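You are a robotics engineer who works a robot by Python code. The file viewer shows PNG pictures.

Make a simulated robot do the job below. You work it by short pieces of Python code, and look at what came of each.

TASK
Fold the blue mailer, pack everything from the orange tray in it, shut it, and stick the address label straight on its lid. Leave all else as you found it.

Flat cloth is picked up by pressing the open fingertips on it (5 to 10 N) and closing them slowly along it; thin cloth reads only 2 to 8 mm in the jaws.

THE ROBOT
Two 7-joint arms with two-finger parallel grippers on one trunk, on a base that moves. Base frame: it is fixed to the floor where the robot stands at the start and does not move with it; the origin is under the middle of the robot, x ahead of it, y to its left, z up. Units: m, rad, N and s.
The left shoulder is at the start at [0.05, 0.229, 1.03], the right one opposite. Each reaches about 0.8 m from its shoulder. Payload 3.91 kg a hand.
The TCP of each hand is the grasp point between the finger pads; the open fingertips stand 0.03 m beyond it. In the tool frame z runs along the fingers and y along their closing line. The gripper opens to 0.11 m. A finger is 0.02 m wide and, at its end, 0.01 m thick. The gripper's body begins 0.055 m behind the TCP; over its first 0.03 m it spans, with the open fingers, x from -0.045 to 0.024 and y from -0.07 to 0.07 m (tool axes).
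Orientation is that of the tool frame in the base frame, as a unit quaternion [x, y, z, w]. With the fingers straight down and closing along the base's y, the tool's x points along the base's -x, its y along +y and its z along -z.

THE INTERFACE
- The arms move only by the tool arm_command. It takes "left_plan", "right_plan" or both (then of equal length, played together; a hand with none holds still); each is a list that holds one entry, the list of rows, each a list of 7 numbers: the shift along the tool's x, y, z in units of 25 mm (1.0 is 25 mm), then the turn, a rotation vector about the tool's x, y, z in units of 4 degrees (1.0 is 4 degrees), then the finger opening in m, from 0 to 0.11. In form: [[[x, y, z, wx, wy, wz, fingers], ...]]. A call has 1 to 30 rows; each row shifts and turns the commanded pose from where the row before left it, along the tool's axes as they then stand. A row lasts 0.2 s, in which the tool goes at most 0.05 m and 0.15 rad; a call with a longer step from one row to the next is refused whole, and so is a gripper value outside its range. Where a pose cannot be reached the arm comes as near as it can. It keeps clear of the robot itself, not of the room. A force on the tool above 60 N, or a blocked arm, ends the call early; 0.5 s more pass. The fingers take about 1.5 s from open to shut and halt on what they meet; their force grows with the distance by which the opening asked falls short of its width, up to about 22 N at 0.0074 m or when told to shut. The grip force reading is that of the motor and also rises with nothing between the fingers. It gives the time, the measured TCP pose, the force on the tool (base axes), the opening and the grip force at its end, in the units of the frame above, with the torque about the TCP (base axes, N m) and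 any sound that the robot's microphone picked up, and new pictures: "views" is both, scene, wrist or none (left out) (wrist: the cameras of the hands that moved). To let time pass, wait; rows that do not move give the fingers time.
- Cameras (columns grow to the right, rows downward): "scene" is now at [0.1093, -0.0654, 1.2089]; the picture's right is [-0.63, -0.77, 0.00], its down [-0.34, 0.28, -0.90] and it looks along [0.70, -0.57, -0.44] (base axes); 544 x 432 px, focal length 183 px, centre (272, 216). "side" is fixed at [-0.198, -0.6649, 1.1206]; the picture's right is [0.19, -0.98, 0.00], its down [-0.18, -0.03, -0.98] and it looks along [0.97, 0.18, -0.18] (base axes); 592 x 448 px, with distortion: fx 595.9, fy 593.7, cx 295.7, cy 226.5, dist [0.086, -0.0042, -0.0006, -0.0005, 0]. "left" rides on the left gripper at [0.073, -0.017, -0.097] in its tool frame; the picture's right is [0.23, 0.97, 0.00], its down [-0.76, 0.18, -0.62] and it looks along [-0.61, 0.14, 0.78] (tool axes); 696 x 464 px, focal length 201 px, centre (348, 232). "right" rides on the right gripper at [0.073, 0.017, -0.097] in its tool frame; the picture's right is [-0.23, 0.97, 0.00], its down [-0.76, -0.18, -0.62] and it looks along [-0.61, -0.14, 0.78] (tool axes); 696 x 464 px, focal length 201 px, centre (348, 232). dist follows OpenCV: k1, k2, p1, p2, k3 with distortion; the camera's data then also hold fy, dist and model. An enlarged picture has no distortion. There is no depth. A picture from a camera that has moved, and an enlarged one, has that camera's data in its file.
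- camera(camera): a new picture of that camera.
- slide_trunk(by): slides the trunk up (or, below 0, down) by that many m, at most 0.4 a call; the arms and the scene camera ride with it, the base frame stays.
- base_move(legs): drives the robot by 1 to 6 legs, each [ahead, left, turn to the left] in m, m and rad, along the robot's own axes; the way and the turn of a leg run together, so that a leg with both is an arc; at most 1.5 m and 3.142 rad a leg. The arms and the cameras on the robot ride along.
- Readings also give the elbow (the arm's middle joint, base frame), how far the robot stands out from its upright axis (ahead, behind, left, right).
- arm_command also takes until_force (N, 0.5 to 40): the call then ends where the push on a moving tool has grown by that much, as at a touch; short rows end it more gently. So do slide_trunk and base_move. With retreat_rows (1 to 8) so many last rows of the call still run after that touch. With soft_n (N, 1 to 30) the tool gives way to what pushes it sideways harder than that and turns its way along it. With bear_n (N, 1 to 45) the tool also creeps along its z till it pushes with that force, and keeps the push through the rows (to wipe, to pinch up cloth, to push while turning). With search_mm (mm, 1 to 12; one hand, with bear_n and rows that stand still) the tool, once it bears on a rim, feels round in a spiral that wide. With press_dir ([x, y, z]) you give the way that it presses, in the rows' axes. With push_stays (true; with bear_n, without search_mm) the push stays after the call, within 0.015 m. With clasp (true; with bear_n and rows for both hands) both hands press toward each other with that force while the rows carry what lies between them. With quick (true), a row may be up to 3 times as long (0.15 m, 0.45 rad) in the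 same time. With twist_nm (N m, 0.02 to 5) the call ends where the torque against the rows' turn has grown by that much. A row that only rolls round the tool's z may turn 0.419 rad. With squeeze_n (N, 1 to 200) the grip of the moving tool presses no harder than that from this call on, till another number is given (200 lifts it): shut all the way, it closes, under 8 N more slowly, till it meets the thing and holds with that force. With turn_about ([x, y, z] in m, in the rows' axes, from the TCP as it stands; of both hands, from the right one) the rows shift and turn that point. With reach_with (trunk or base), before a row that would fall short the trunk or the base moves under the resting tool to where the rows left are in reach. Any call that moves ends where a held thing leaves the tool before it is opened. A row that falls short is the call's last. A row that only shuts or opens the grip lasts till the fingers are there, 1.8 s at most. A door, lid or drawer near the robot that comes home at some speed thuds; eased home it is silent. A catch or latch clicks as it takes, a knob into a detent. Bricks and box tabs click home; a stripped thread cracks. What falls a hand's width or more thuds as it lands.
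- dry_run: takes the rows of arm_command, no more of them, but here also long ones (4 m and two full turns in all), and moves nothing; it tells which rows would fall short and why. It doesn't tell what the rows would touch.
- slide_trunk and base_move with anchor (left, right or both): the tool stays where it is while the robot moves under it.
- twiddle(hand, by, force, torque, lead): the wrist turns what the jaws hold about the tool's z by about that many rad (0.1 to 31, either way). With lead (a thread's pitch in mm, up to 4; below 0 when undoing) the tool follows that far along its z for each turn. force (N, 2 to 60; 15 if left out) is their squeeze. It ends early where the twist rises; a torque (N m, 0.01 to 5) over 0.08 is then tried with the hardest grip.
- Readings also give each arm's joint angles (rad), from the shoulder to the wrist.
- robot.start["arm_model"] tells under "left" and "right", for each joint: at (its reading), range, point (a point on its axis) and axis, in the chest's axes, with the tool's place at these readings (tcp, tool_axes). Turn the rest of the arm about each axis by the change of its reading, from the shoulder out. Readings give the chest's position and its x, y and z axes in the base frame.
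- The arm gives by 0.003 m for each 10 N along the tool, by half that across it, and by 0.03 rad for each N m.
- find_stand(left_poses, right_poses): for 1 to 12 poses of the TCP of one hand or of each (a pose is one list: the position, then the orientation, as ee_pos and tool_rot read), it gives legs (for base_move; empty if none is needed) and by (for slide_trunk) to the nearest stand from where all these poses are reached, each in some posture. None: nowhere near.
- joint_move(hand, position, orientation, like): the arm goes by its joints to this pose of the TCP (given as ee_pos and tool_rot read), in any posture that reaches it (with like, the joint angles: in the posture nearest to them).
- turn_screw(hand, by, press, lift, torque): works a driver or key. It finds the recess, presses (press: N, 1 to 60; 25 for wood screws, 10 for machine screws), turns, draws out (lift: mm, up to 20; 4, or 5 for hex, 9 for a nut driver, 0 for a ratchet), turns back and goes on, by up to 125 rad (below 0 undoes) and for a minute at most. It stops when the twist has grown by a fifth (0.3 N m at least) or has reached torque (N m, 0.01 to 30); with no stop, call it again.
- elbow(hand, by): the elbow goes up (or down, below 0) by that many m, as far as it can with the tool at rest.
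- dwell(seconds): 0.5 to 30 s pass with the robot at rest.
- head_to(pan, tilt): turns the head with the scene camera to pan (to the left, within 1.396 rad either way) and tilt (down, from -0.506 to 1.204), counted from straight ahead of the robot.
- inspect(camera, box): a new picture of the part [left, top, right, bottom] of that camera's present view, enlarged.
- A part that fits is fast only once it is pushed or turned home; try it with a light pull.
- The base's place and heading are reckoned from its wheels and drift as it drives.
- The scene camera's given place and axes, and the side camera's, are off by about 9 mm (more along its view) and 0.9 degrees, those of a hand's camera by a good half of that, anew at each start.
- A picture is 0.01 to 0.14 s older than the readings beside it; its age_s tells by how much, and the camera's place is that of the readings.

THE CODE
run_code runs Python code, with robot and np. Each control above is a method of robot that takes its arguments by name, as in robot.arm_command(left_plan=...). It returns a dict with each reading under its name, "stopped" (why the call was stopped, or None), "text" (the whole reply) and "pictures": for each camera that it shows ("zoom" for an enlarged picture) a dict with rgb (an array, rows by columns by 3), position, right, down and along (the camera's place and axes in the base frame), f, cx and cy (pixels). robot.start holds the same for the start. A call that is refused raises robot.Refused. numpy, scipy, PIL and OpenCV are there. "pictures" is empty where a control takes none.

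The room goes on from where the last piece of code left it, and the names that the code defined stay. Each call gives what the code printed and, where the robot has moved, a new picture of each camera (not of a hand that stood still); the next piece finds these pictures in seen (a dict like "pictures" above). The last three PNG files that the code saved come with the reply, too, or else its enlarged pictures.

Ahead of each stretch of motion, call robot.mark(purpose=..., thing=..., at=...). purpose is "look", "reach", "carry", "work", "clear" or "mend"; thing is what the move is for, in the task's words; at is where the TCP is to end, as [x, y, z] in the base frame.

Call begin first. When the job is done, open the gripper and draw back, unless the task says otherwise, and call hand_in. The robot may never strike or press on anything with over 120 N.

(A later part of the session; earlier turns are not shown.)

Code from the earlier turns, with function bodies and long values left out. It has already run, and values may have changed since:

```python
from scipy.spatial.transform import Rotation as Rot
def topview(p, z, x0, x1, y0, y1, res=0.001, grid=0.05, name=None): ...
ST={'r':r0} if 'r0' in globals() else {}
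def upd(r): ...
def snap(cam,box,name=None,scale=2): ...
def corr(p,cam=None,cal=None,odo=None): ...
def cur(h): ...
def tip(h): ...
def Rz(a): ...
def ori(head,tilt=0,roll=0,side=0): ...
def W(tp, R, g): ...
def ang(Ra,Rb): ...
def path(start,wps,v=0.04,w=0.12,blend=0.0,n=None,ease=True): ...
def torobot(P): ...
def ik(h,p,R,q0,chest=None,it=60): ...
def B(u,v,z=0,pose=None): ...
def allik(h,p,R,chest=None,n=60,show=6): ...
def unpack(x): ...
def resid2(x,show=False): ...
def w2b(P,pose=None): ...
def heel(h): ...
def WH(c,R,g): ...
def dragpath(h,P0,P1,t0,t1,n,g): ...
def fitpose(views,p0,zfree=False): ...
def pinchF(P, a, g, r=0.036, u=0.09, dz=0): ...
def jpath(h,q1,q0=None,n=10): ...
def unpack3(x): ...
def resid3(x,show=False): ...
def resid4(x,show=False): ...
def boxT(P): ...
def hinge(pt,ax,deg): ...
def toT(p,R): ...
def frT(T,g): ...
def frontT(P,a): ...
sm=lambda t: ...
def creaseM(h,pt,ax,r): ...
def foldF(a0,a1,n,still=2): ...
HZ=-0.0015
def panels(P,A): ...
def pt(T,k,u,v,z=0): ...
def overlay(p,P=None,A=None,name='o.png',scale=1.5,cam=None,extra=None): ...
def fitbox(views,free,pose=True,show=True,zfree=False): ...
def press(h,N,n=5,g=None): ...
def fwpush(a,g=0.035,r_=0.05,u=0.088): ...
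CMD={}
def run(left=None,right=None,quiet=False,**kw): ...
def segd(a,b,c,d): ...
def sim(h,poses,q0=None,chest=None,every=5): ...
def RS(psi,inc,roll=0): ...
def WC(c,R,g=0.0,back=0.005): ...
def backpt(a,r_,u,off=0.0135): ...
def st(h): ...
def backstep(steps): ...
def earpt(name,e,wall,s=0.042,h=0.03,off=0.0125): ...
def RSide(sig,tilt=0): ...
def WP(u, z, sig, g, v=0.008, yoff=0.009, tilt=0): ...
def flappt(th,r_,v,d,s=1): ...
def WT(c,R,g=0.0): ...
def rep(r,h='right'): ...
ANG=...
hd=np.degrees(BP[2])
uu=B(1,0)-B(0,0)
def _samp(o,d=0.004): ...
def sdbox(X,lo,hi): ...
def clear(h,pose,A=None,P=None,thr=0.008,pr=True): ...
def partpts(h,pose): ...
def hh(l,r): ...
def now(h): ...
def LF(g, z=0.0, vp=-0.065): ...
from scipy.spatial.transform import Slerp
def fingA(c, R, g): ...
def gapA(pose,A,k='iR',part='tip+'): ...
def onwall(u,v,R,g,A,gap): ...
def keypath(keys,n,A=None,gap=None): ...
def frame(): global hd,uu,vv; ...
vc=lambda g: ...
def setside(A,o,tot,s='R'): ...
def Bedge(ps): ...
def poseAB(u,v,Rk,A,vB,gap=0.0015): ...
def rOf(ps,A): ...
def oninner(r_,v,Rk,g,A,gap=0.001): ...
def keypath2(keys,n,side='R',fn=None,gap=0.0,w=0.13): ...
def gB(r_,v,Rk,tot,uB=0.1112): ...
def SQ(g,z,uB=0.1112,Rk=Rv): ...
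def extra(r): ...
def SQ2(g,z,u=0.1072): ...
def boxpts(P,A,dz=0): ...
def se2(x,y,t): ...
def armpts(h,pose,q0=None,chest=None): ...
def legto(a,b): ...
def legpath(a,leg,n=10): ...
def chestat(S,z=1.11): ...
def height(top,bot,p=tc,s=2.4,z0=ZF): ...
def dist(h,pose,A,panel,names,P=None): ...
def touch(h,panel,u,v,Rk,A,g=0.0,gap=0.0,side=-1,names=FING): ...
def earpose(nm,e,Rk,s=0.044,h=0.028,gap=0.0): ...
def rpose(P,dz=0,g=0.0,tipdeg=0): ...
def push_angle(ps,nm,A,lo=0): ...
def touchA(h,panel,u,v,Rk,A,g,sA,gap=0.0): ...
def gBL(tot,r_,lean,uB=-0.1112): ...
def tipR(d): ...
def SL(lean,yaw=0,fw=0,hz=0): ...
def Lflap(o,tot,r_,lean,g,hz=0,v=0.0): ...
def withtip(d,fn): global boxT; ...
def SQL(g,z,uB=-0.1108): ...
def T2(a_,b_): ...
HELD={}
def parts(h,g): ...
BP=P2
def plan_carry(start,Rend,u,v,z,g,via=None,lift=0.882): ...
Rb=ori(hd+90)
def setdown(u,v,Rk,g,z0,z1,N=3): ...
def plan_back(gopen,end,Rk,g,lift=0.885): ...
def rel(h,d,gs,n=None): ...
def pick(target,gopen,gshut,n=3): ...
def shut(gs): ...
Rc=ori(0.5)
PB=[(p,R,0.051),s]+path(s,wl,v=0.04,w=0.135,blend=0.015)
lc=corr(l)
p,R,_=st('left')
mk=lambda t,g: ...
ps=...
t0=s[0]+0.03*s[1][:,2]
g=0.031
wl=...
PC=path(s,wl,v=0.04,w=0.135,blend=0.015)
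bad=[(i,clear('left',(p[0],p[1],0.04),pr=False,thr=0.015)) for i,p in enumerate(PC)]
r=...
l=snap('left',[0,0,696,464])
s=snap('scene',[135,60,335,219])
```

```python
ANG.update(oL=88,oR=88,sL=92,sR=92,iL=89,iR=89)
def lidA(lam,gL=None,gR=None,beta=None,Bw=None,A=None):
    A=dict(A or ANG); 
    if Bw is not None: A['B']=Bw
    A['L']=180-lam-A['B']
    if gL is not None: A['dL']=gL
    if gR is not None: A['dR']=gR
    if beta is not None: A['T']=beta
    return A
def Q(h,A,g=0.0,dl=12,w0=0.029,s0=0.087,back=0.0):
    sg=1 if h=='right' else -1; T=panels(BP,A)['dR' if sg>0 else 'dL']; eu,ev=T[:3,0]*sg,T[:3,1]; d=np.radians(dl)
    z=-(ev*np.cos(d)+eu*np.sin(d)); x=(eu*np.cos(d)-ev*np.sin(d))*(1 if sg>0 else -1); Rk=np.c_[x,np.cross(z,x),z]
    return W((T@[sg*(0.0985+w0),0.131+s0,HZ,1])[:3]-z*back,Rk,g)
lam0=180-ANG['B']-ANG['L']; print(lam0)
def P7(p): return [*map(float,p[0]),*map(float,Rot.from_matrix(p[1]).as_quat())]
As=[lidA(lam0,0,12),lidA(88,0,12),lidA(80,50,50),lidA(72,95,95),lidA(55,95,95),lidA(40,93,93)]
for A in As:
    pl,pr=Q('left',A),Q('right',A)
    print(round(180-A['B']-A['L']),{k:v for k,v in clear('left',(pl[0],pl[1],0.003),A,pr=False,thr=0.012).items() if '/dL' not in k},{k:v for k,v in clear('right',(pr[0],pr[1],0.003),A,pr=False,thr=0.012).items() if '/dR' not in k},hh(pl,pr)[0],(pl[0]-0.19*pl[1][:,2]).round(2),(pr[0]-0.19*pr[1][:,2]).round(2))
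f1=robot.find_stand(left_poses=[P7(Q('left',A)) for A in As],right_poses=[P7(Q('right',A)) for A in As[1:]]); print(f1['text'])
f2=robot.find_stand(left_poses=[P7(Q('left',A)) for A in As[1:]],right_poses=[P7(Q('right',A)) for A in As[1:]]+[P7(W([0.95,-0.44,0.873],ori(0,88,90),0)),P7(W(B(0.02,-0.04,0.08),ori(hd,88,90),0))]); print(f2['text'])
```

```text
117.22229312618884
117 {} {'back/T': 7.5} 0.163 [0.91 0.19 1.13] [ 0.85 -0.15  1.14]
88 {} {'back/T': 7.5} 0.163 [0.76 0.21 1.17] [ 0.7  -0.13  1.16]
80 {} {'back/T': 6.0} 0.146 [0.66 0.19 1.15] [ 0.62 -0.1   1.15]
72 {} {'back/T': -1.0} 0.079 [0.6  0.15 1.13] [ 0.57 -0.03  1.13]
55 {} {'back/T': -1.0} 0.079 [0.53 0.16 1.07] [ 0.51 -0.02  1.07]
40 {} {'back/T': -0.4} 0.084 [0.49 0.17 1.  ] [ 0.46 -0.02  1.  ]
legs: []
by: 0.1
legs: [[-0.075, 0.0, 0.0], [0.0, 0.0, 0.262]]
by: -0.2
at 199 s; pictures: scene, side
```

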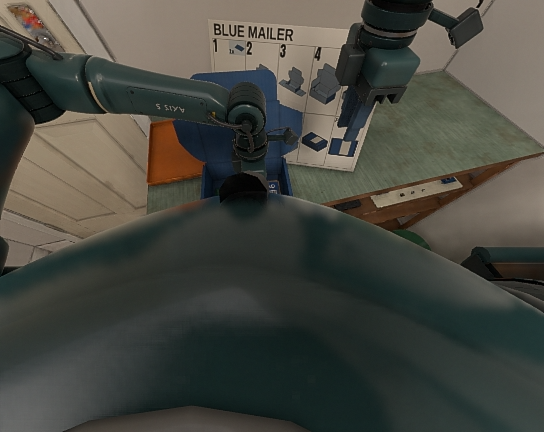

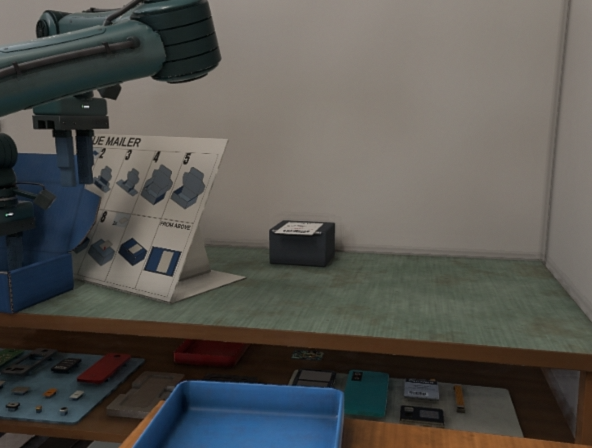

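```python
QL=lambda A,g=0.0,back=0.0:Q('left',A,g,dl=8,w0=0.029,back=back)
QR=lambda A,g=0.0,back=0.0:Q('right',A,g,dl=17,w0=0.032,back=back)
seq=[(117,0),(105,0),(90,0),(85,25),(80,50),(76,75),(72,95),(62,95),(52,95),(42,93),(35,93)]
def ikpath(h,poses,ch,q):
    out=[]
    for ps in poses:
        q,e,pts=ik(h,ps[0],ps[1],q,ch); out.append((q,e,pts))
    return out
S=np.array(ST['robot x, y, heading'])
for dx,dz in[(0,0.1),(0,0.16),(-0.06,0.1)]:
    ch=(np.array([S[0]+dx*np.cos(S[2]),S[1]+dx*np.sin(S[2]),1.109+dz]),Rz(S[2])); print('dx,dz',dx,dz)
    for h,F in(('left',QL),('right',QR)):
        sq=seq if h=='left' else seq[2:]
        poses=path(now(h),[F(lidA(l_,g_,max(g_,12))) for l_,g_ in sq]); o=ikpath(h,poses,ch,np.array(ST[h+'_joint angles']))
        for i in list(range(len(o)-1,0,-5))[::-1][-6:]:
            q,e,pts=o[i]; wb=ch[1].T@(pts[5]-ch[0]); eb=ch[1].T@(pts[3]-ch[0])
            print('  ',h[0],i,'e%.3f'%e,q.round(2),'wr(body)',wb.round(2),'el',eb.round(2))
print(clear('right',(*QR(lidA(60,95,95))[:2],0.003),lidA(60,95,95),pr=False,thr=0.012))
```

```text
dx,dz 0 0.1
   l 5 e0.000 [ 1.5   0.62 -1.71  1.3  -1.18  1.6  -0.77] wr(body) [ 0.55  0.22 -0.08] el [ 0.31  0.39 -0.02]
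   l 10 e0.000 [ 1.6   0.93 -1.74  1.96 -1.57  1.29 -0.36] wr(body) [ 0.42  0.22 -0.04] el [0.25 0.46 0.  ]
   l 15 e0.000 [ 1.57  0.97 -1.74  2.2  -1.86  1.27  0.45] wr(body) [ 0.36  0.2  -0.05] el [ 0.24  0.47 -0.  ]
   l 20 e0.000 [ 1.49  0.91 -1.73  2.34 -2.13  1.4   1.25] wr(body) [ 0.31  0.17 -0.06] el [ 0.26  0.46 -0.02]
   l 25 e0.000 [ 1.38  0.77 -1.82  2.45 -2.5   1.62  1.95] wr(body) [ 0.25  0.13 -0.1 ] el [ 0.28  0.43 -0.05]
   l 30 e0.019 [ 1.54  0.07 -2.57  2.38 -2.85  1.99  2.87] wr(body) [ 0.16  0.11 -0.21] el [ 0.36  0.25 -0.04]
   r 1 e0.000 [ 1.65  0.7  -1.72  1.93  1.64 -1.33 -0.38] wr(body) [ 0.42 -0.14 -0.02] el [ 0.3  -0.41  0.02]
   r 6 e0.000 [ 1.54  0.69 -1.73  2.05  1.26 -1.1   0.32] wr(body) [ 0.38 -0.12 -0.06] el [ 0.3  -0.41 -0.01]
   r 11 e0.000 [ 1.43  0.6  -1.71  2.22  0.84 -1.35  1.21] wr(body) [ 0.31 -0.09 -0.08] el [ 0.31 -0.39 -0.04]
   r 16 e0.000 [ 1.3   0.42 -1.79  2.28  0.46 -1.67  1.87] wr(body) [ 0.25 -0.05 -0.11] el [ 0.33 -0.34 -0.08]
   r 21 e0.000 [ 0.92  0.4  -2.07  2.16 -0.55 -1.83  1.9 ] wr(body) [ 0.16 -0.06 -0.25] el [ 0.28 -0.33 -0.18]
dx,dz 0 0.16
   l 5 e0.000 [ 1.39  0.58 -1.73  1.22 -1.23  1.51 -0.83] wr(body) [ 0.55  0.22 -0.14] el [ 0.31  0.38 -0.05]
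   l 10 e0.000 [ 1.47  0.9  -1.78  1.91 -1.69  1.19 -0.37] wr(body) [ 0.42  0.22 -0.1 ] el [ 0.26  0.46 -0.02]
   l 15 e0.000 [ 1.4   0.95 -1.77  2.14 -2.03  1.19  0.47] wr(body) [ 0.36  0.2  -0.11] el [ 0.24  0.47 -0.04]
   l 20 e0.000 [ 1.28  0.89 -1.73  2.27 -2.33  1.35  1.25] wr(body) [ 0.31  0.17 -0.12] el [ 0.25  0.46 -0.06]
   l 25 e0.000 [ 1.17  0.77 -1.82  2.35 -2.72  1.57  1.92] wr(body) [ 0.25  0.13 -0.16] el [ 0.27  0.43 -0.1 ]
   l 30 e0.053 [ 1.38  0.04 -2.57  2.2  -2.86  1.95  2.89] wr(body) [ 0.16  0.09 -0.26] el [ 0.35  0.23 -0.07]
   r 1 e0.000 [ 1.54  0.68 -1.78  1.9   1.52 -1.23 -0.37] wr(body) [ 0.42 -0.14 -0.08] el [ 0.3  -0.41 -0.01]
   r 6 e0.000 [ 1.39  0.67 -1.76  1.99  1.1  -1.04  0.33] wr(body) [ 0.38 -0.12 -0.12] el [ 0.3  -0.41 -0.05]
   r 11 e0.000 [ 1.21  0.6  -1.7   2.14  0.64 -1.32  1.16] wr(body) [ 0.31 -0.09 -0.14] el [ 0.3  -0.39 -0.1 ]
   r 16 e0.000 [ 1.03  0.45 -1.74  2.17  0.22 -1.62  1.74] wr(body) [ 0.25 -0.05 -0.17] el [ 0.29 -0.35 -0.15]
   r 21 e0.000 [ 0.75  0.42 -2.02  1.97 -0.68 -1.69  1.94] wr(body) [ 0.16 -0.06 -0.31] el [ 0.24 -0.34 -0.22]
dx,dz -0.06 0.1
   l 5 e0.000 [ 1.48  0.42 -1.69  0.88 -1.19  1.69 -0.97] wr(body) [ 0.61  0.22 -0.08] el [ 0.34  0.34 -0.03]
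   l 10 e0.000 [ 1.59  0.8  -1.73  1.7  -1.51  1.3  -0.51] wr(body) [ 0.48  0.22 -0.04] el [0.28 0.44 0.  ]
   l 15 e0.000 [ 1.59  0.88 -1.75  1.97 -1.79  1.23  0.31] wr(body) [ 0.42  0.2  -0.05] el [ 0.26  0.45 -0.  ]
   l 20 e0.000 [ 1.53  0.84 -1.74  2.12 -2.06  1.32  1.11] wr(body) [ 0.37  0.17 -0.06] el [ 0.27  0.45 -0.01]
   l 25 e0.000 [ 1.43  0.76 -1.79  2.26 -2.43  1.48  1.82] wr(body) [ 0.31  0.13 -0.1 ] el [ 0.28  0.43 -0.04]
   l 30 e0.017 [ 1.63  0.17 -2.57  2.27 -2.86  1.78  2.74] wr(body) [ 0.22  0.11 -0.21] el [0.36 0.27 0.  ]
   r 1 e0.000 [ 1.63  0.61 -1.7   1.67  1.68 -1.35 -0.55] wr(body) [ 0.48 -0.14 -0.02] el [ 0.32 -0.39  0.01]
   r 6 e0.000 [ 1.54  0.62 -1.72  1.81  1.36 -1.06  0.13] wr(body) [ 0.44 -0.12 -0.06] el [ 0.31 -0.39 -0.01]
   r 11 e0.000 [ 1.46  0.58 -1.71  2.02  0.92 -1.23  1.05] wr(body) [ 0.37 -0.09 -0.08] el [ 0.32 -0.38 -0.03]
   r 16 e0.000 [ 1.33  0.46 -1.74  2.11  0.52 -1.51  1.74] wr(body) [ 0.31 -0.05 -0.11] el [ 0.33 -0.35 -0.07]
   r 21 e0.000 [ 1.05  0.41 -2.05  2.06 -0.41 -1.68  1.97] wr(body) [ 0.22 -0.06 -0.25] el [ 0.3  -0.34 -0.15]
{'back/T': 9.7, 'tip+/dR': -0.0, 'mid+/dR': 5.1, 'tip-/dR': 0.0, 'mid-/dR': 5.1}
at 199 s; pictures: none, as the robot has not moved
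```

```python
QL=lambda A,g=0.0,back=0.0:Q('left',A,g,dl=-2,w0=0.036,s0=0.086,back=back)
QR=lambda A,g=0.0,back=0.0:Q('right',A,g,dl=15,w0=0.033,s0=0.086,back=back)
def TP(A,g=0.0,back=0.0,r_=0.035,ut=0.071,sx=-1):
    T=panels(BP,A)['T']; z=-T[:3,0]; x=T[:3,1]*sx; Rk=np.c_[x,np.cross(z,x),z]
    return W((T@[ut+back,0.261+r_,HZ,1])[:3],Rk,g)
seq=[(117,0,86),(104,0,87),(92,0,88),(90,30,88),(88,60,88),(85,93,88),(72,94,89),(60,94,89),(49,93,89),(39,91,89)]
ch=(np.array([S[0],S[1],1.209]),Rz(S[2])); QQ={}
for h,F in(('left',QL),('right',QR)):
    sq=seq if h=='left' else seq[2:]; q=np.array(ST[h+'_joint angles']); prev=now(h)
    for l_,g_,b_ in sq:
        A=lidA(l_,g_,max(g_,12),Bw=b_); ps=F(A); o=ikpath(h,path(prev,[ps]),ch,q); q,e,pts=o[-1]; prev=ps
        print(h[0],l_,g_,'e%.3f'%e,q.round(2),'wr',(ch[1].T@(pts[5]-ch[0])).round(2),{k:v for k,v in clear(h,(ps[0],ps[1],0.003),A,pr=False,thr=0.01).items() if '/d'+h[0].upper() not in k})
    QQ[h]=(q,prev)
q,prev=QQ['right']
for sx in(-1,1):
  q,prev=QQ['right']
  for l_,b_,bk in[(39,0,0.05),(39,0,0),(39,50,0),(36,97,0),(22,97,0)]:
    A=lidA(l_,88,88,b_,89); ps=TP(A,0.003,bk,sx=sx); o=ikpath('right',path(prev,[ps]),ch,q); q,e,pts=o[-1]; prev=ps
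    print('T',sx,l_,b_,'e%.3f'%e,q.round(2),'el',pts[3].round(2),'wr',pts[5].round(2),{k:v for k,v in clear('right',ps,A,pr=False,thr=0.01).items() if '/T' not in k},'low %.3f'%min(X[:,2].min() for X in partpts('right',ps).values()),hh(QQ['left'][1],ps)[0])
```

```text
l 117 0 e0.000 [ 1.55  0.54 -1.79  1.2  -1.2   1.72 -0.81] wr [ 0.57  0.21 -0.07] {}
l 104 0 e0.000 [ 1.63  0.69 -1.81  1.58 -1.34  1.54 -0.6 ] wr [ 0.5   0.2  -0.05] {}
l 92 0 e0.000 [ 1.67  0.8  -1.82  1.87 -1.54  1.42 -0.4 ] wr [ 0.44  0.19 -0.04] {}
l 90 30 e0.000 [ 1.67  0.82 -1.82  1.97 -1.57  1.42  0.21] wr [ 0.42  0.18 -0.04] {}
l 88 60 e0.000 [ 1.66  0.81 -1.81  2.04 -1.61  1.4   0.81] wr [ 0.4   0.17 -0.04] {}
l 85 93 e0.000 [ 1.63  0.78 -1.79  2.09 -1.67  1.39  1.49] wr [ 0.38  0.15 -0.04] {'body/T': 4.2}
l 72 94 e0.000 [ 1.6   0.8  -1.85  2.31 -2.02  1.39  1.77] wr [ 0.31  0.14 -0.06] {'body/T': 3.3}
l 60 94 e0.000 [ 1.52  0.76 -1.95  2.45 -2.39  1.5   2.  ] wr [ 0.26  0.14 -0.09] {'body/T': 3.3}
l 49 93 e0.000 [ 1.56  0.6  -2.23  2.5  -2.69  1.6   2.28] wr [ 0.21  0.13 -0.13] {'body/T': 4.2}
l 39 91 e0.001 [ 1.62  0.29 -2.52  2.47 -2.82  1.74  2.64] wr [ 0.18  0.13 -0.17] {'body/T': 6.1}
r 92 0 e0.000 [ 1.55  0.59 -1.69  1.73  1.66 -1.21 -0.36] wr [ 0.46 -0.12 -0.05] {}
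r 90 30 e0.000 [ 1.56  0.62 -1.71  1.89  1.49 -1.17  0.11] wr [ 0.42 -0.12 -0.05] {}
r 88 60 e0.000 [ 1.55  0.58 -1.72  2.03  1.25 -1.25  0.86] wr [ 0.37 -0.09 -0.05] {}
r 85 93 e0.000 [ 1.51  0.44 -1.7   2.05  1.1  -1.46  1.6 ] wr [ 0.34 -0.04 -0.06] {'back/T': 8.4}
r 72 94 e0.000 [ 1.48  0.42 -1.82  2.23  0.75 -1.52  1.86] wr [ 0.28 -0.05 -0.09] {'back/T': 7.9}
r 60 94 e0.000 [ 1.4   0.37 -1.97  2.31  0.4  -1.66  2.03] wr [ 0.23 -0.06 -0.13] {'back/T': 7.9}
r 49 93 e0.000 [ 1.29  0.32 -2.12  2.31  0.07 -1.79  2.1 ] wr [ 0.19 -0.06 -0.18] {'back/T': 8.4}
r 39 91 e0.000 [ 1.15  0.32 -2.21  2.23 -0.26 -1.88  2.05] wr [ 0.17 -0.07 -0.23] {'back/T': 9.3}
T -1 39 0 e0.000 [ 1.54  0.91 -2.41  1.87 -2.65 -0.95  2.73] el [ 0.42 -0.43  1.19] wr [ 0.57 -0.29  0.97] {} low 0.881 0.167
T -1 39 0 e0.000 [ 1.49  0.8  -2.34  1.9  -2.55 -0.83  2.65] el [ 0.45 -0.41  1.18] wr [ 0.58 -0.24  0.97] {} low 0.881 0.117
T -1 39 50 e0.000 [ 1.34  0.82 -2.25  1.85 -2.64 -0.82  1.8 ] el [ 0.44 -0.41  1.15] wr [ 0.57 -0.23  0.94] {} low 0.883 0.117
T -1 36 97 e0.000 [ 1.27  0.75 -2.22  1.72 -2.65 -0.88  0.92] el [ 0.45 -0.4   1.13] wr [ 0.58 -0.24  0.91] {'tip+/dR': -1.5, 'mid+/dR': -0.4} low 0.856 0.12
T -1 22 97 e0.000 [ 1.2   0.71 -2.24  1.64 -2.63 -0.92  0.62] el [ 0.46 -0.39  1.11] wr [ 0.58 -0.24  0.88] {'tip+/F': 9.8, 'mid+/F': 9.8, 'tip-/F': 6.7, 'mid-/F': 6.7, 'tip+/dR': -1.5, 'mid+/dR': -0.4, 'tip+/eFR': 5.7, 'mid+/eFR': 2.1, 'tip-/eFR': 8.5, 'mid-/eFR': 7.2, 'tip+/oR': 9.0, 'mid+/oR': -0.4, 'mid-/oR': 4.7, 'tip+/sR': 2.6, 'mid+/sR': -0.4, 'tip-/sR': 5.4, 'mid-/sR': 4.7, 'tip+/iR': 2.6, 'mid+/iR': -0.4, 'tip-/iR': 5.4, 'mid-/iR': 4.7} low 0.828 0.124
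T 1 39 0 e0.000 [ 1.49  0.94 -2.34  1.87  0.43  0.93  2.78] el [ 0.42 -0.43  1.18] wr [ 0.57 -0.29  0.97] {} low 0.912 0.167
T 1 39 0 e0.000 [ 1.43  0.84 -2.26  1.9   0.52  0.8   2.72] el [ 0.44 -0.41  1.17] wr [ 0.58 -0.24  0.97] {} low 0.912 0.117
T 1 39 50 e0.000 [ 1.13  0.9  -1.97  1.85  0.24  0.76  2.01] el [ 0.41 -0.42  1.11] wr [ 0.57 -0.23  0.94] {} low 0.883 0.117
T 1 36 97 e0.000 [ 0.91  0.86 -1.72  1.71  0.02  0.81  1.28] el [ 0.4  -0.4   1.07] wr [ 0.58 -0.24  0.91] {'tip-/dR': -1.5, 'mid-/dR': -0.4} low 0.826 0.12
T 1 22 97 e0.000 [ 0.8   0.83 -1.65  1.63 -0.04  0.84  1.02] el [ 0.39 -0.39  1.05] wr [ 0.58 -0.24  0.88] {'tip+/F': 6.7, 'mid+/F': 6.7, 'tip-/F': 9.8, 'mid-/F': 9.8, 'tip-/dR': -1.5, 'mid-/dR': -0.4, 'tip+/eFR': 8.5, 'mid+/eFR': 7.2, 'tip-/eFR': 5.7, 'mid-/eFR': 2.1, 'mid+/oR': 4.7, 'tip-/oR': 9.0, 'mid-/oR': -0.4, 'tip+/sR': 5.4, 'mid+/sR': 4.7, 'tip-/sR': 2.6, 'mid-/sR': -0.4, 'tip+/iR': 5.4, 'mid+/iR': 4.7, 'tip-/iR': 2.6, 'mid-/iR': -0.4} low 0.787 0.124
at 199 s; pictures: none, as the robot has not moved
```

```python
SF=np.array([0.18,-0.05,-0.05])
for zc in(1.109,):
  ch=chestat(SF,zc); QQ={}
  for h,F in(('left',QL),('right',QR)):
    sq=seq[2:]; q=np.array(ST[h+'_joint angles']); prev=now(h)
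    for l_,g_,b_ in sq:
        A=lidA(l_,g_,max(g_,12),Bw=b_); ps=F(A); o=ikpath(h,path(prev,[ps]),ch,q); q,e,pts=o[-1]; prev=ps
        print(h[0],l_,g_,'e%.3f'%e,q.round(2),'wr',(ch[1].T@(pts[5]-ch[0])).round(2),'el',pts[3].round(2))
    QQ[h]=(q,prev)
  for sx in(-1,1):
    q,prev=QQ['right']
    for l_,b_,bk in[(39,0,0.05),(39,0,0),(39,50,0),(36,97,0),(22,97,0)]:
        A=lidA(l_,88,88,b_,89); ps=TP(A,0.003,bk,sx=sx); o=ikpath('right',path(prev,[ps]),ch,q); q,e,pts=o[-1]; prev=ps
        print('T',sx,l_,b_,'e%.3f'%e,q.round(2),'el',pts[3].round(2),'wr',pts[5].round(2))
    for roll in(90,-90):
        q2,pv=q,prev
        for nm,ps in[('pre',W([0.75,-0.42,0.9],ori(0,85,roll),0)),('lab',W([0.95,-0.44,0.873],ori(0,88,roll),0)),('place',W(B(0.02,-0.04,0.085),ori(hd,80,roll),0))]:
            o=ikpath('right',path(pv,[ps]),ch,q2); q2,e,pts=o[-1]; pv=ps; print('   ',roll,nm,'e%.3f'%e,'maxe %.3f'%max(x[1] for x in o),q2.round(2),'el',pts[3].round(2),'wr',(ch[1].T@(pts[5]-ch[0])).round(2))
```

```text
l 92 0 e0.000 [ 1.77  0.56 -1.74  1.11 -1.41  1.64 -1.12] wr [0.59 0.24 0.06] el [0.52 0.31 1.16]
l 90 30 e0.000 [ 1.8   0.63 -1.77  1.27 -1.39  1.6  -0.52] wr [0.56 0.24 0.06] el [0.51 0.33 1.17]
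l 88 60 e0.000 [ 1.83  0.67 -1.8   1.4  -1.38  1.55  0.09] wr [0.54 0.23 0.06] el [0.5  0.34 1.17]
l 85 93 e0.000 [ 1.85  0.69 -1.81  1.51 -1.38  1.49  0.75] wr [0.52 0.21 0.06] el [0.49 0.35 1.17]
l 72 94 e0.000 [ 1.86  0.86 -1.82  1.84 -1.61  1.31  0.96] wr [0.45 0.22 0.04] el [0.46 0.39 1.17]
l 60 94 e0.000 [ 1.82  0.98 -1.85  2.07 -1.91  1.19  1.15] wr [0.39 0.22 0.01] el [0.44 0.41 1.15]
l 49 93 e0.000 [ 1.72  1.07 -1.87  2.24 -2.27  1.12  1.33] wr [ 0.35  0.23 -0.03] el [0.42 0.43 1.13]
l 39 91 e0.000 [ 1.59  1.13 -1.9   2.33 -2.66  1.09  1.47] wr [ 0.32  0.23 -0.07] el [0.4  0.44 1.11]
r 92 0 e0.000 [ 1.72  0.31 -1.63  1.27  1.82 -1.37 -0.32] wr [ 0.54 -0.07  0.05] el [ 0.51 -0.37  1.15]
r 90 30 e0.000 [ 1.76  0.34 -1.67  1.44  1.72 -1.3   0.13] wr [ 0.5  -0.06  0.05] el [ 0.51 -0.38  1.16]
r 88 60 e0.000 [ 1.82  0.29 -1.73  1.55  1.58 -1.3   0.84] wr [ 0.46 -0.02  0.05] el [ 0.51 -0.37  1.18]
r 85 93 e0.000 [ 1.85  0.15 -1.77  1.52  1.5  -1.4   1.53] wr [0.44 0.03 0.04] el [ 0.52 -0.32  1.19]
r 72 94 e0.000 [ 1.88  0.14 -1.85  1.75  1.25 -1.38  1.84] wr [0.38 0.04 0.01] el [ 0.51 -0.32  1.2 ]
r 60 94 e0.000 [ 1.87  0.08 -1.94  1.89  1.01 -1.46  2.09] wr [ 0.33  0.04 -0.03] el [ 0.52 -0.3   1.19]
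r 49 93 e0.000 [ 1.82  0.   -2.03  1.96  0.78 -1.59  2.27] wr [ 0.29  0.04 -0.08] el [ 0.52 -0.28  1.18]
r 39 91 e0.000 [ 1.75 -0.08 -2.14  1.97  0.6  -1.73  2.37] wr [ 0.27  0.04 -0.13] el [ 0.52 -0.25  1.15]
T -1 39 0 e0.000 [ 1.76  0.76 -2.3   1.93 -2.2  -0.68  2.69] el [ 0.44 -0.5   1.14] wr [ 0.57 -0.29  0.97]
T -1 39 0 e0.000 [ 1.68  0.64 -2.19  1.89 -2.08 -0.59  2.6 ] el [ 0.47 -0.47  1.13] wr [ 0.58 -0.24  0.97]
T -1 39 50 e0.000 [ 1.47  0.69 -2.02  1.87 -2.29 -0.51  1.8 ] el [ 0.46 -0.48  1.08] wr [ 0.57 -0.23  0.94]
T -1 36 97 e0.000 [ 1.35  0.67 -1.94  1.76 -2.46 -0.53  1.03] el [ 0.46 -0.47  1.05] wr [ 0.58 -0.24  0.91]
T -1 22 97 e0.000 [ 1.27  0.65 -1.93  1.72 -2.47 -0.56  0.74] el [ 0.45 -0.47  1.03] wr [ 0.58 -0.24  0.88]
    90 pre e0.000 maxe 0.000 [ 0.05  0.41  0.1   1.88 -2.68  0.46 -1.6 ] el [ 0.24 -0.41  0.83] wr [ 0.37 -0.35 -0.19]
    90 lab e0.000 maxe 0.000 [ 0.9   0.51 -0.81  0.75 -2.06 -0.15 -1.73] el [ 0.44 -0.43  0.95] wr [ 0.57 -0.36 -0.23]
    90 place e0.227 maxe 0.227 [-0.76 -0.4  -0.56  1.84 -2.71 -0.18 -3.  ] el [ 0.04 -0.14  0.89] wr [ 0.13  0.02 -0.3 ]
    -90 pre e0.000 maxe 0.000 [ 0.94  1.24 -1.46  1.89 -0.71 -0.7   0.51] el [ 0.3  -0.57  1.04] wr [ 0.37 -0.35 -0.19]
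    -90 lab e0.000 maxe 0.000 [ 1.07  0.59 -1.33  0.75 -1.49 -0.32  1.26] el [ 0.45 -0.45  0.98] wr [ 0.57 -0.36 -0.23]
    -90 place e0.000 maxe 0.000 [ 0.67 -0.12 -1.48  1.67 -0.75 -1.76 -0.2 ] el [ 0.41 -0.24  0.87] wr [ 0.24  0.12 -0.18]
T 1 39 0 e0.000 [ 0.73  0.81 -0.99  1.93  2.45 -0.57  0.86] el [ 0.37 -0.5   0.95] wr [ 0.57 -0.29  0.97]
T 1 39 0 e0.000 [ 0.79  0.68 -1.07  1.89  2.32 -0.48  0.97] el [ 0.4  -0.47  0.94] wr [ 0.58 -0.24  0.97]
T 1 39 50 e0.000 [ 0.54  0.57 -0.82  1.87  2.04 -0.64  0.2 ] el [ 0.36 -0.44  0.89] wr [ 0.57 -0.23  0.94]
T 1 36 97 e0.000 [ 0.41  0.43 -0.66  1.76  1.93 -0.81 -0.72] el [ 0.34 -0.41  0.85] wr [ 0.58 -0.24  0.91]
T 1 22 97 e0.000 [ 0.33  0.39 -0.62  1.72  1.91 -0.86 -1.06] el [ 0.32 -0.39  0.84] wr [ 0.58 -0.24  0.88]
    90 pre e0.000 maxe 0.000 [ 0.25  1.05 -0.56  1.89  2.6   0.5   0.02] el [ 0.26 -0.55  0.96] wr [ 0.37 -0.35 -0.19]
    90 lab e0.000 maxe 0.000 [ 0.79  0.32 -0.2   0.75  2.03 -0.15 -0.1 ] el [ 0.44 -0.39  0.91] wr [ 0.57 -0.36 -0.23]
    90 place e0.000 maxe 0.000 [ 0.43 -0.17 -1.28  1.67  2.15  1.56 -0.37] el [ 0.35 -0.22  0.84] wr [ 0.24  0.12 -0.18]
    -90 pre e0.000 maxe 0.000 [ 0.05  0.7  -0.12  1.89  0.01 -0.39 -0.87] el [ 0.24 -0.48  0.87] wr [ 0.37 -0.35 -0.19]
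    -90 lab e0.000 maxe 0.000 [ 0.83  0.43 -0.51  0.75  0.03  0.09 -0.95] el [ 0.43 -0.41  0.93] wr [ 0.57 -0.36 -0.23]
    -90 place e0.000 maxe 0.000 [ 0.12 -0.3  -1.04  1.67 -1.27 -1.26 -0.51] el [ 0.27 -0.18  0.82] wr [ 0.24  0.12 -0.18]
at 199 s; pictures: none, as the robot has not moved
```

```python
p,R=cur('left'); t0=w2b(tip('left')); s=(p,R,0.05); A=dict(ANG)
q0=QL(A,0.03); Rq=q0[1]; tq=q0[0]+0.03*Rq[:,2]; print(w2b(tq))
Rm=Slerp([0,1],Rot.from_matrix([R,Rq]))
wl=[W(B(t0[0]-0.005,t0[1],0.075),R,0.05),W(B(-0.10,0.025,0.125),Rm(0.2).as_matrix(),0.04),W(B(-0.188,0.075,0.152),Rm(0.7).as_matrix(),0.03),W(tq-uu*0.048-Rq[:,2]*0.012,Rq,0.03),W(tq-uu*0.02-Rq[:,2]*0.006,Rq,0.03),q0]
PB=[(p,R,0.042),s]+path(s,wl,v=0.034,w=0.135,blend=0.008)
for i,ps in enumerate(PB):
    c_=clear('left',ps,pr=False,thr=0.015)
    if c_: print(i,c_)
q=sim('left',PB,every=5); print(min(hh(ps,now('right'))[0] for ps in PB))
```

```text
[-0.1345  0.1117  0.1378]
13 {'tip+/dL': 13.5, 'tip-/dL': 13.5}
14 {'body/T': 12.9, 'cam/T': 14.1, 'tip+/dL': 13.5, 'mid+/dL': 13.6, 'tip-/dL': 13.5, 'mid-/dL': 13.6}
0 e0.000 [ 1.58  0.38 -1.78  1.9  -1.64  1.37  0.07] el [0.72 0.31 1.11] wr [0.68 0.02 1.04]
5 e0.000 [ 1.72  0.59 -1.7   1.99 -1.44  1.49 -0.07] el [0.71 0.37 1.14] wr [0.71 0.07 1.12]
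10 e0.000 [ 1.81  0.85 -1.74  1.69 -1.18  1.76 -0.61] el [0.67 0.45 1.16] wr [0.83 0.19 1.16]
14 e0.000 [ 1.82  0.54 -1.92  1.24 -0.99  1.81 -0.8 ] el [0.71 0.36 1.17] wr [0.91 0.14 1.14]
{'cardtop': (np.float64(0.097), 'cam', 14), 'cardL': (np.float64(0.066), 'body', 14)}
0.071
at 199 s; pictures: none, as the robot has not moved
```

```python
robot.mark(purpose='reach',thing="blue mailer: the lid's left dust flap",at=list(map(float,q0[0])))
r=run(left=PB,quiet=True); rep(r,'left')
l=snap('left',[0,0,696,464]); overlay(l,name='l.png',scale=1.6); s=snap('scene',[135,30,335,189]); overlay(s,name='s.png',scale=2)
```

```text
None F uvz [0.2 0.1 0.9] tip [-0.136   0.1125  0.1375] w 0.0299 0.1 el [0.7088, 0.3621, 1.1543] q [1.761, 0.553, -1.808, 1.23, -1.061, 1.864, -0.77] {}
at 203 s; pictures: scene, left, side, l.png, s.png
```

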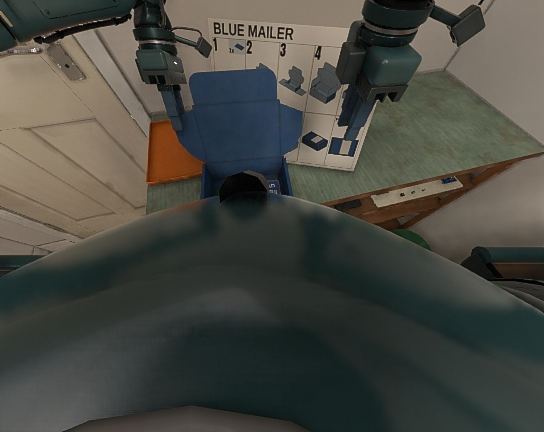

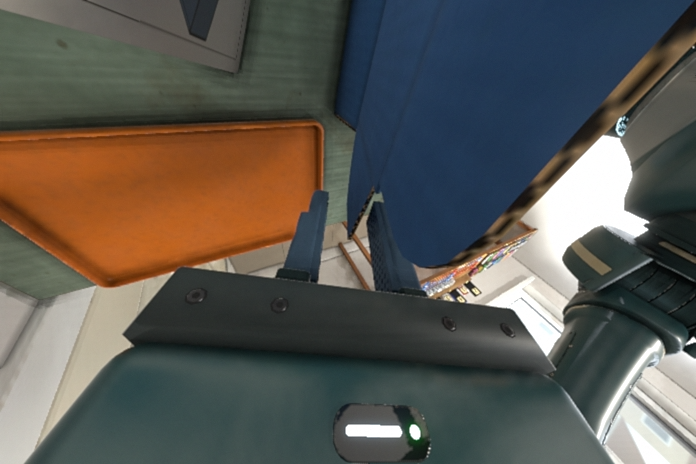

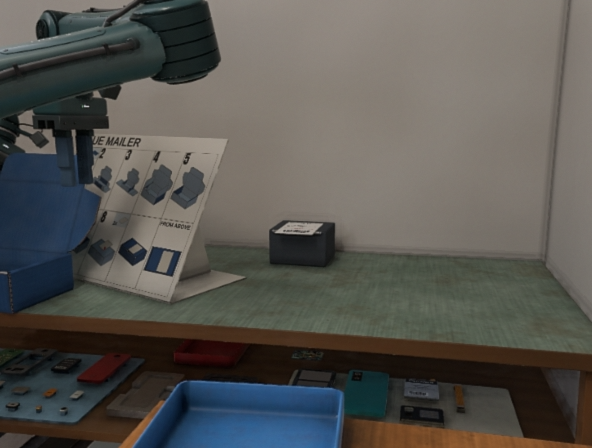

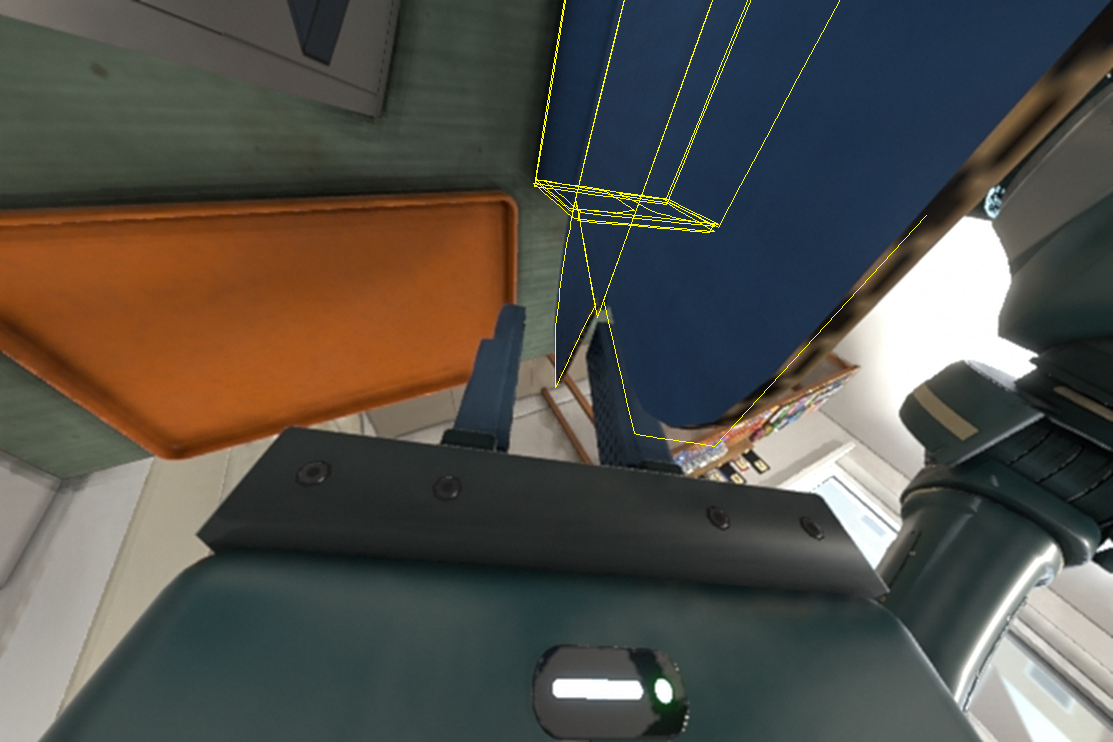

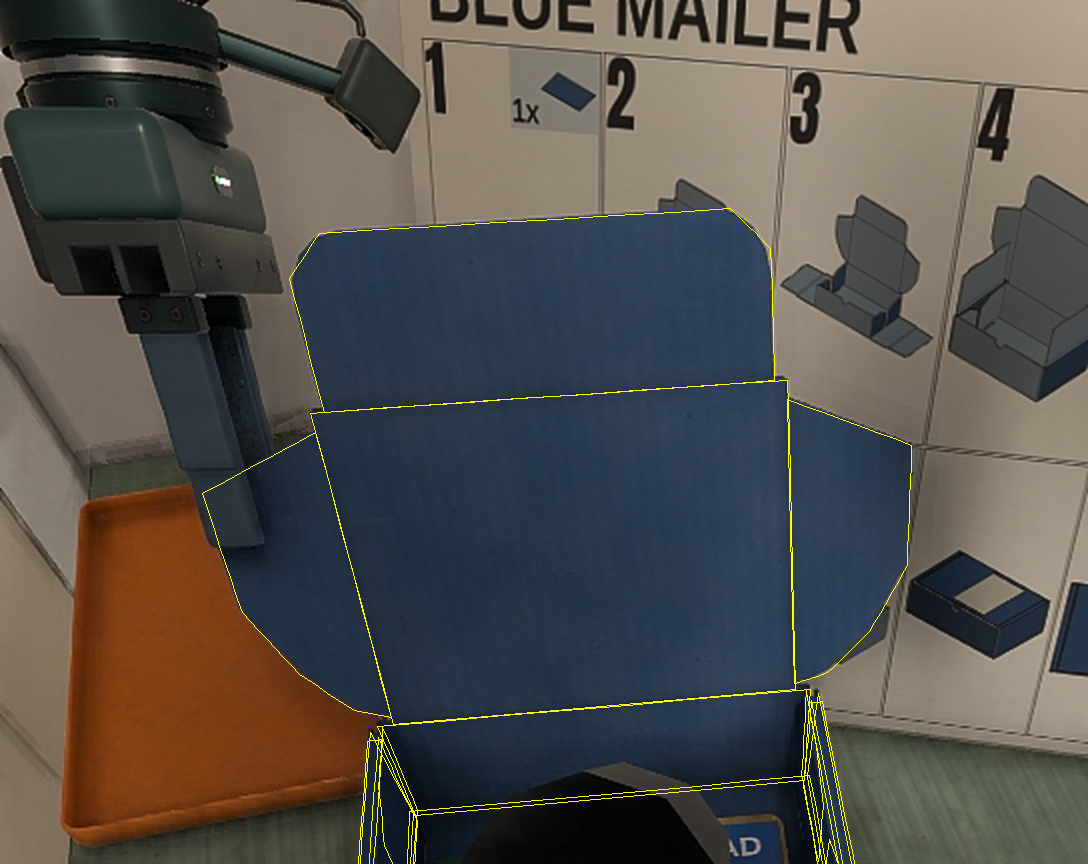

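```python
def lidpath(F,k0,k1,n,g=0.0):
    out=[]
    for i in range(1,n+1):
        k=np.array(k0)+(np.array(k1)-k0)*sm(i/n); out.append(F(lidA(k[0],k[1],max(k[1],12.5),Bw=k[2]),g))
    return out
PB=[QL(ANG,0.017),QL(ANG,0.004),QL(ANG,0.0),QL(ANG,0.0)]+lidpath(QL,(lam0,0,86),(92,0,88),6)
robot.mark(purpose='work',thing='blue mailer: lid upright',at=list(map(float,PB[-1][0])))
r=run(left=PB+[PB[-1]]*2,quiet=True); rep(r,'left'); print(r['left_torque'],r.get('left_mean force'))
ANG.update(lidA(92,0,12.5,Bw=88))
print('M lid',creaseM('left',B(0,0.07,0.0615),uu,r))
s=snap('scene',[135,30,335,189]); overlay(s,name='s.png',scale=2)
```

```text
None F uvz [-1.   0.6  0.6] tip [-0.1349  0.0744  0.1479] w 0.0025 21.8 el [0.6764, 0.4395, 1.1797] q [1.918, 0.806, -1.808, 1.859, -1.318, 1.569, -0.428] {}
[0.06, -0.01, 0.04] [0.77, 0.88, 0.6]
M lid -0.06935243937462124
at 206 s; pictures: scene, left, side, s.png
```

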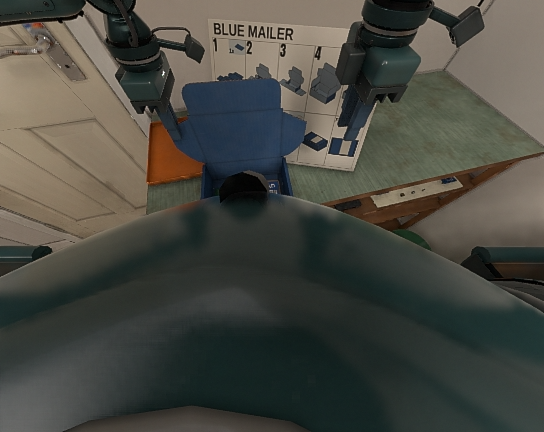

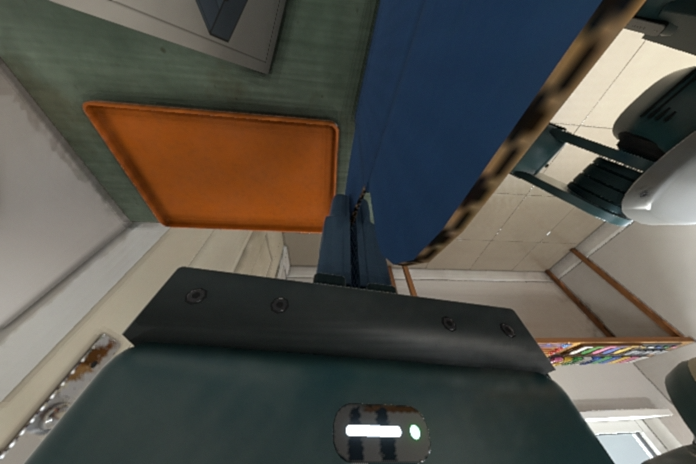

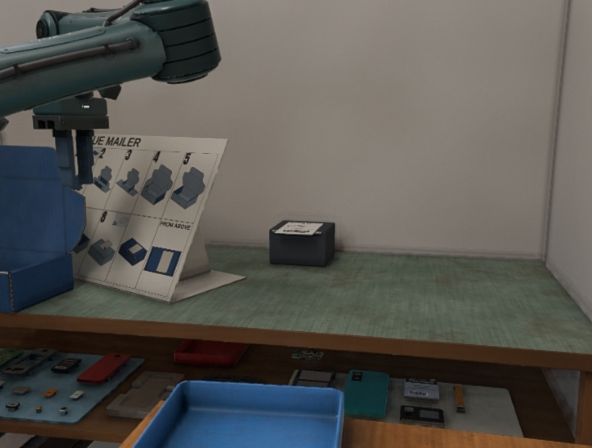

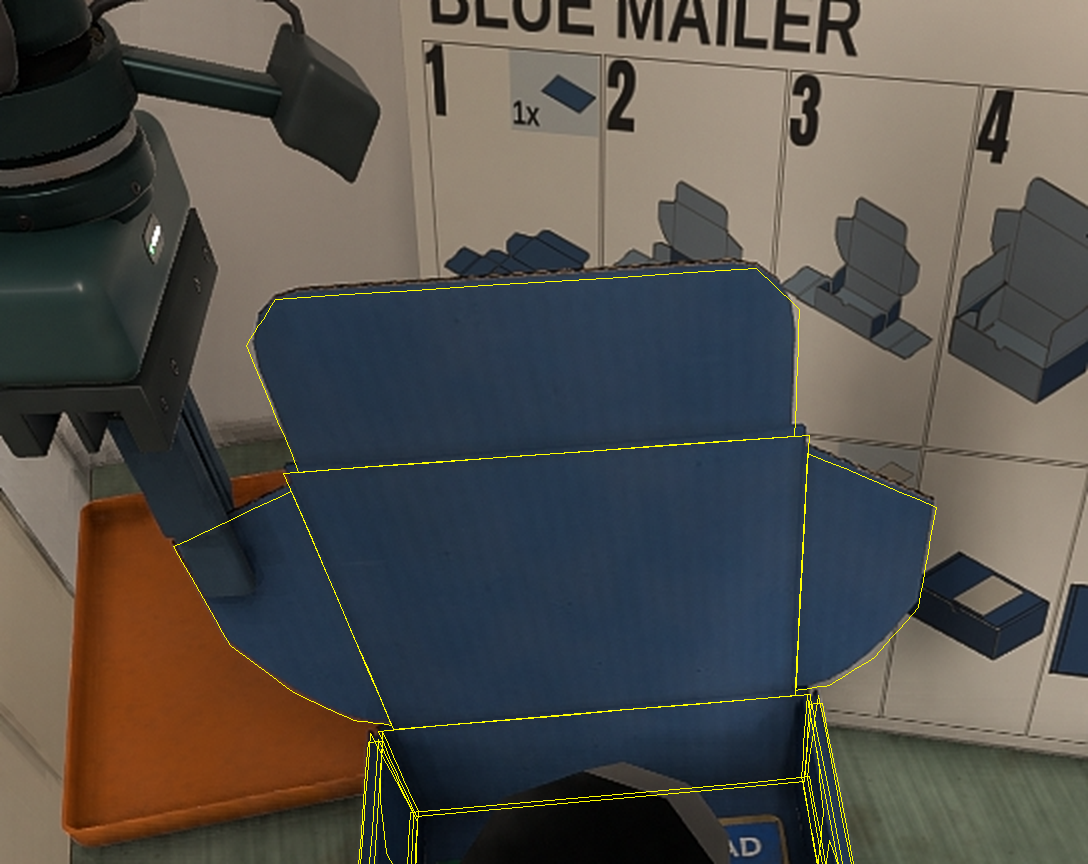

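```python
S0=np.array(ST['robot x, y, heading']); leg=legto(S0,SF); print(leg)
pl0=cur('left')
robot.mark(purpose='reach',thing='blue mailer: room to shut the lid with both hands',at=list(map(float,pl0[0])))
r=upd(robot.base_move(legs=[leg],anchor='left')); CMD.clear()
print(r['stopped'],r['robot x, y, heading'],r['chest position'],r.get('heard'),cur('left')[0]-pl0[0],ang(cur('left')[1],pl0[1]),r['left_force'],r['left_gripper_width'],r['left_joint angles'],tip('right'))
s=snap('scene',[130,40,330,199]); overlay(s,name='s.png',scale=2.2); c=snap('side',[0,120,220,330],'c.png',1.7)
```

```text
[-0.0991122625628049, -0.15524224179355817, 0.21200000000000002]
None [0.1794, -0.0511, -0.05] [0.1792, -0.0532, 1.1067] None [-0.0035  0.0028  0.0003] 0.005778185060787585 [0.6, 0.9, -0.7] 0.0024 [1.806, 0.553, -1.806, 1.107, -1.358, 1.614, -1.131] [ 0.5577 -0.2166  0.9999]
at 210 s; pictures: scene, right, side, s.png, c.png
```

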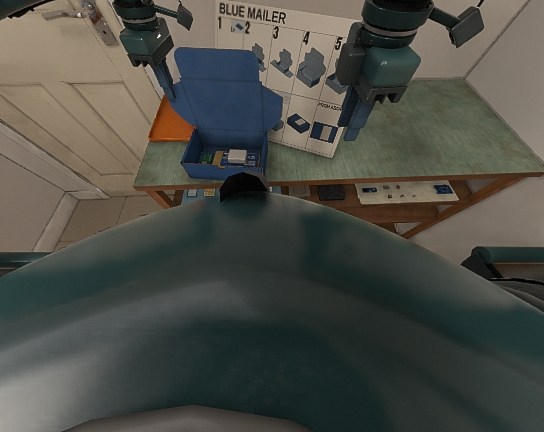

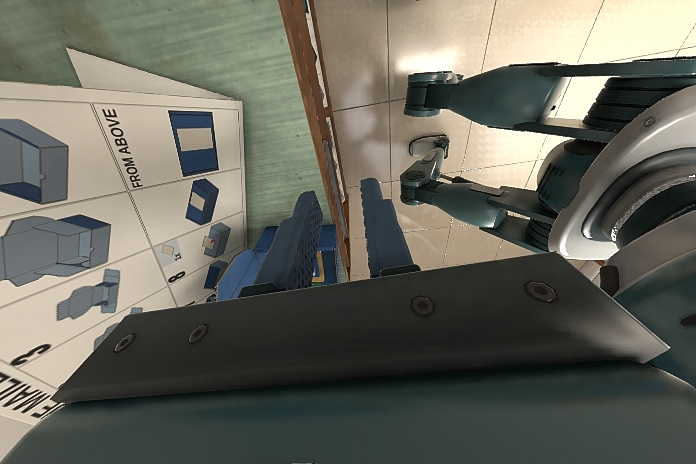

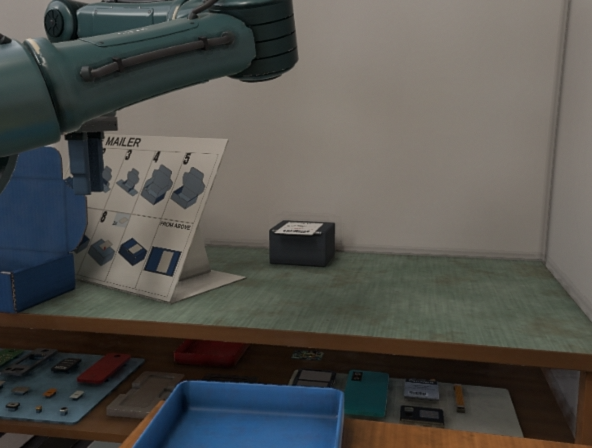

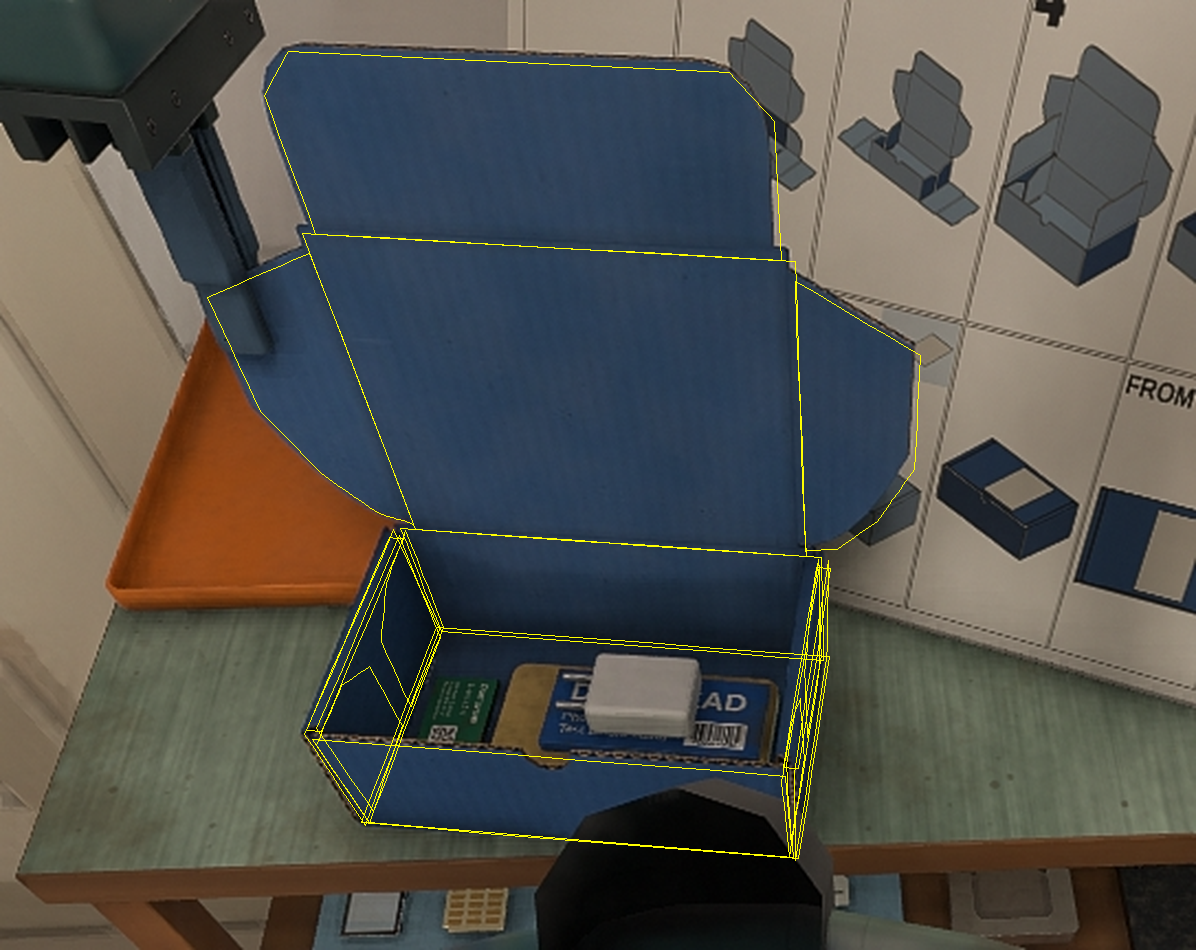

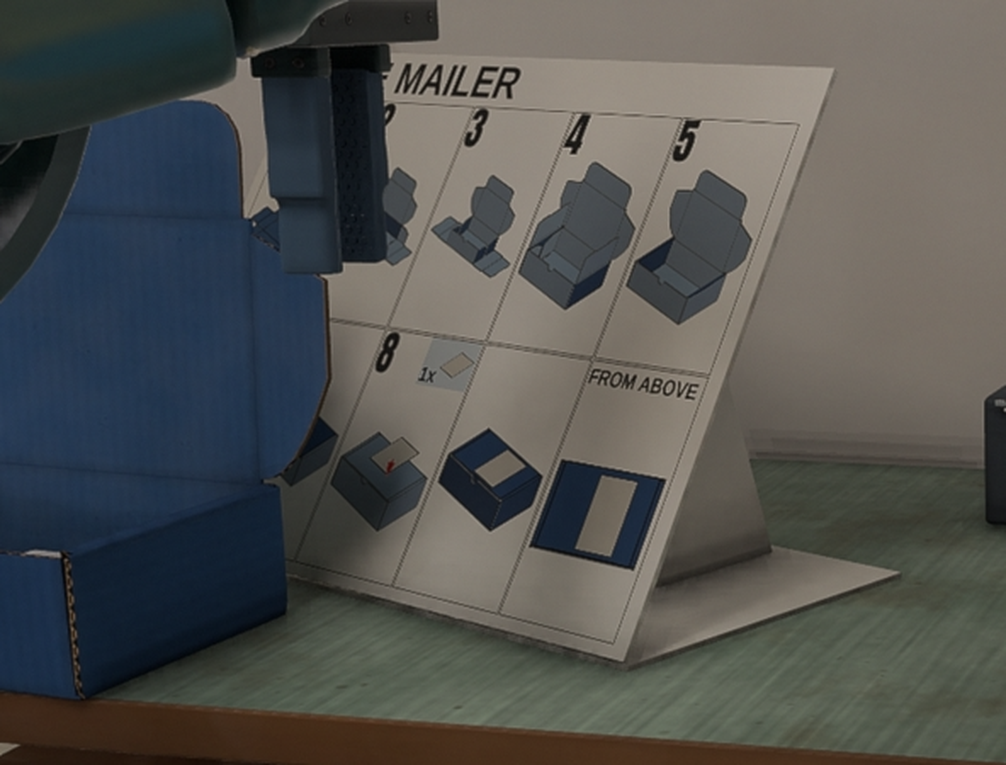

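```python
s=snap('scene',[160,70,300,181],'s.png',2.4); l=snap('left',[0,0,696,464]); overlay(l,name='l.png',scale=1.6)
```

```text
at 210 s; pictures: s.png, l.png
```

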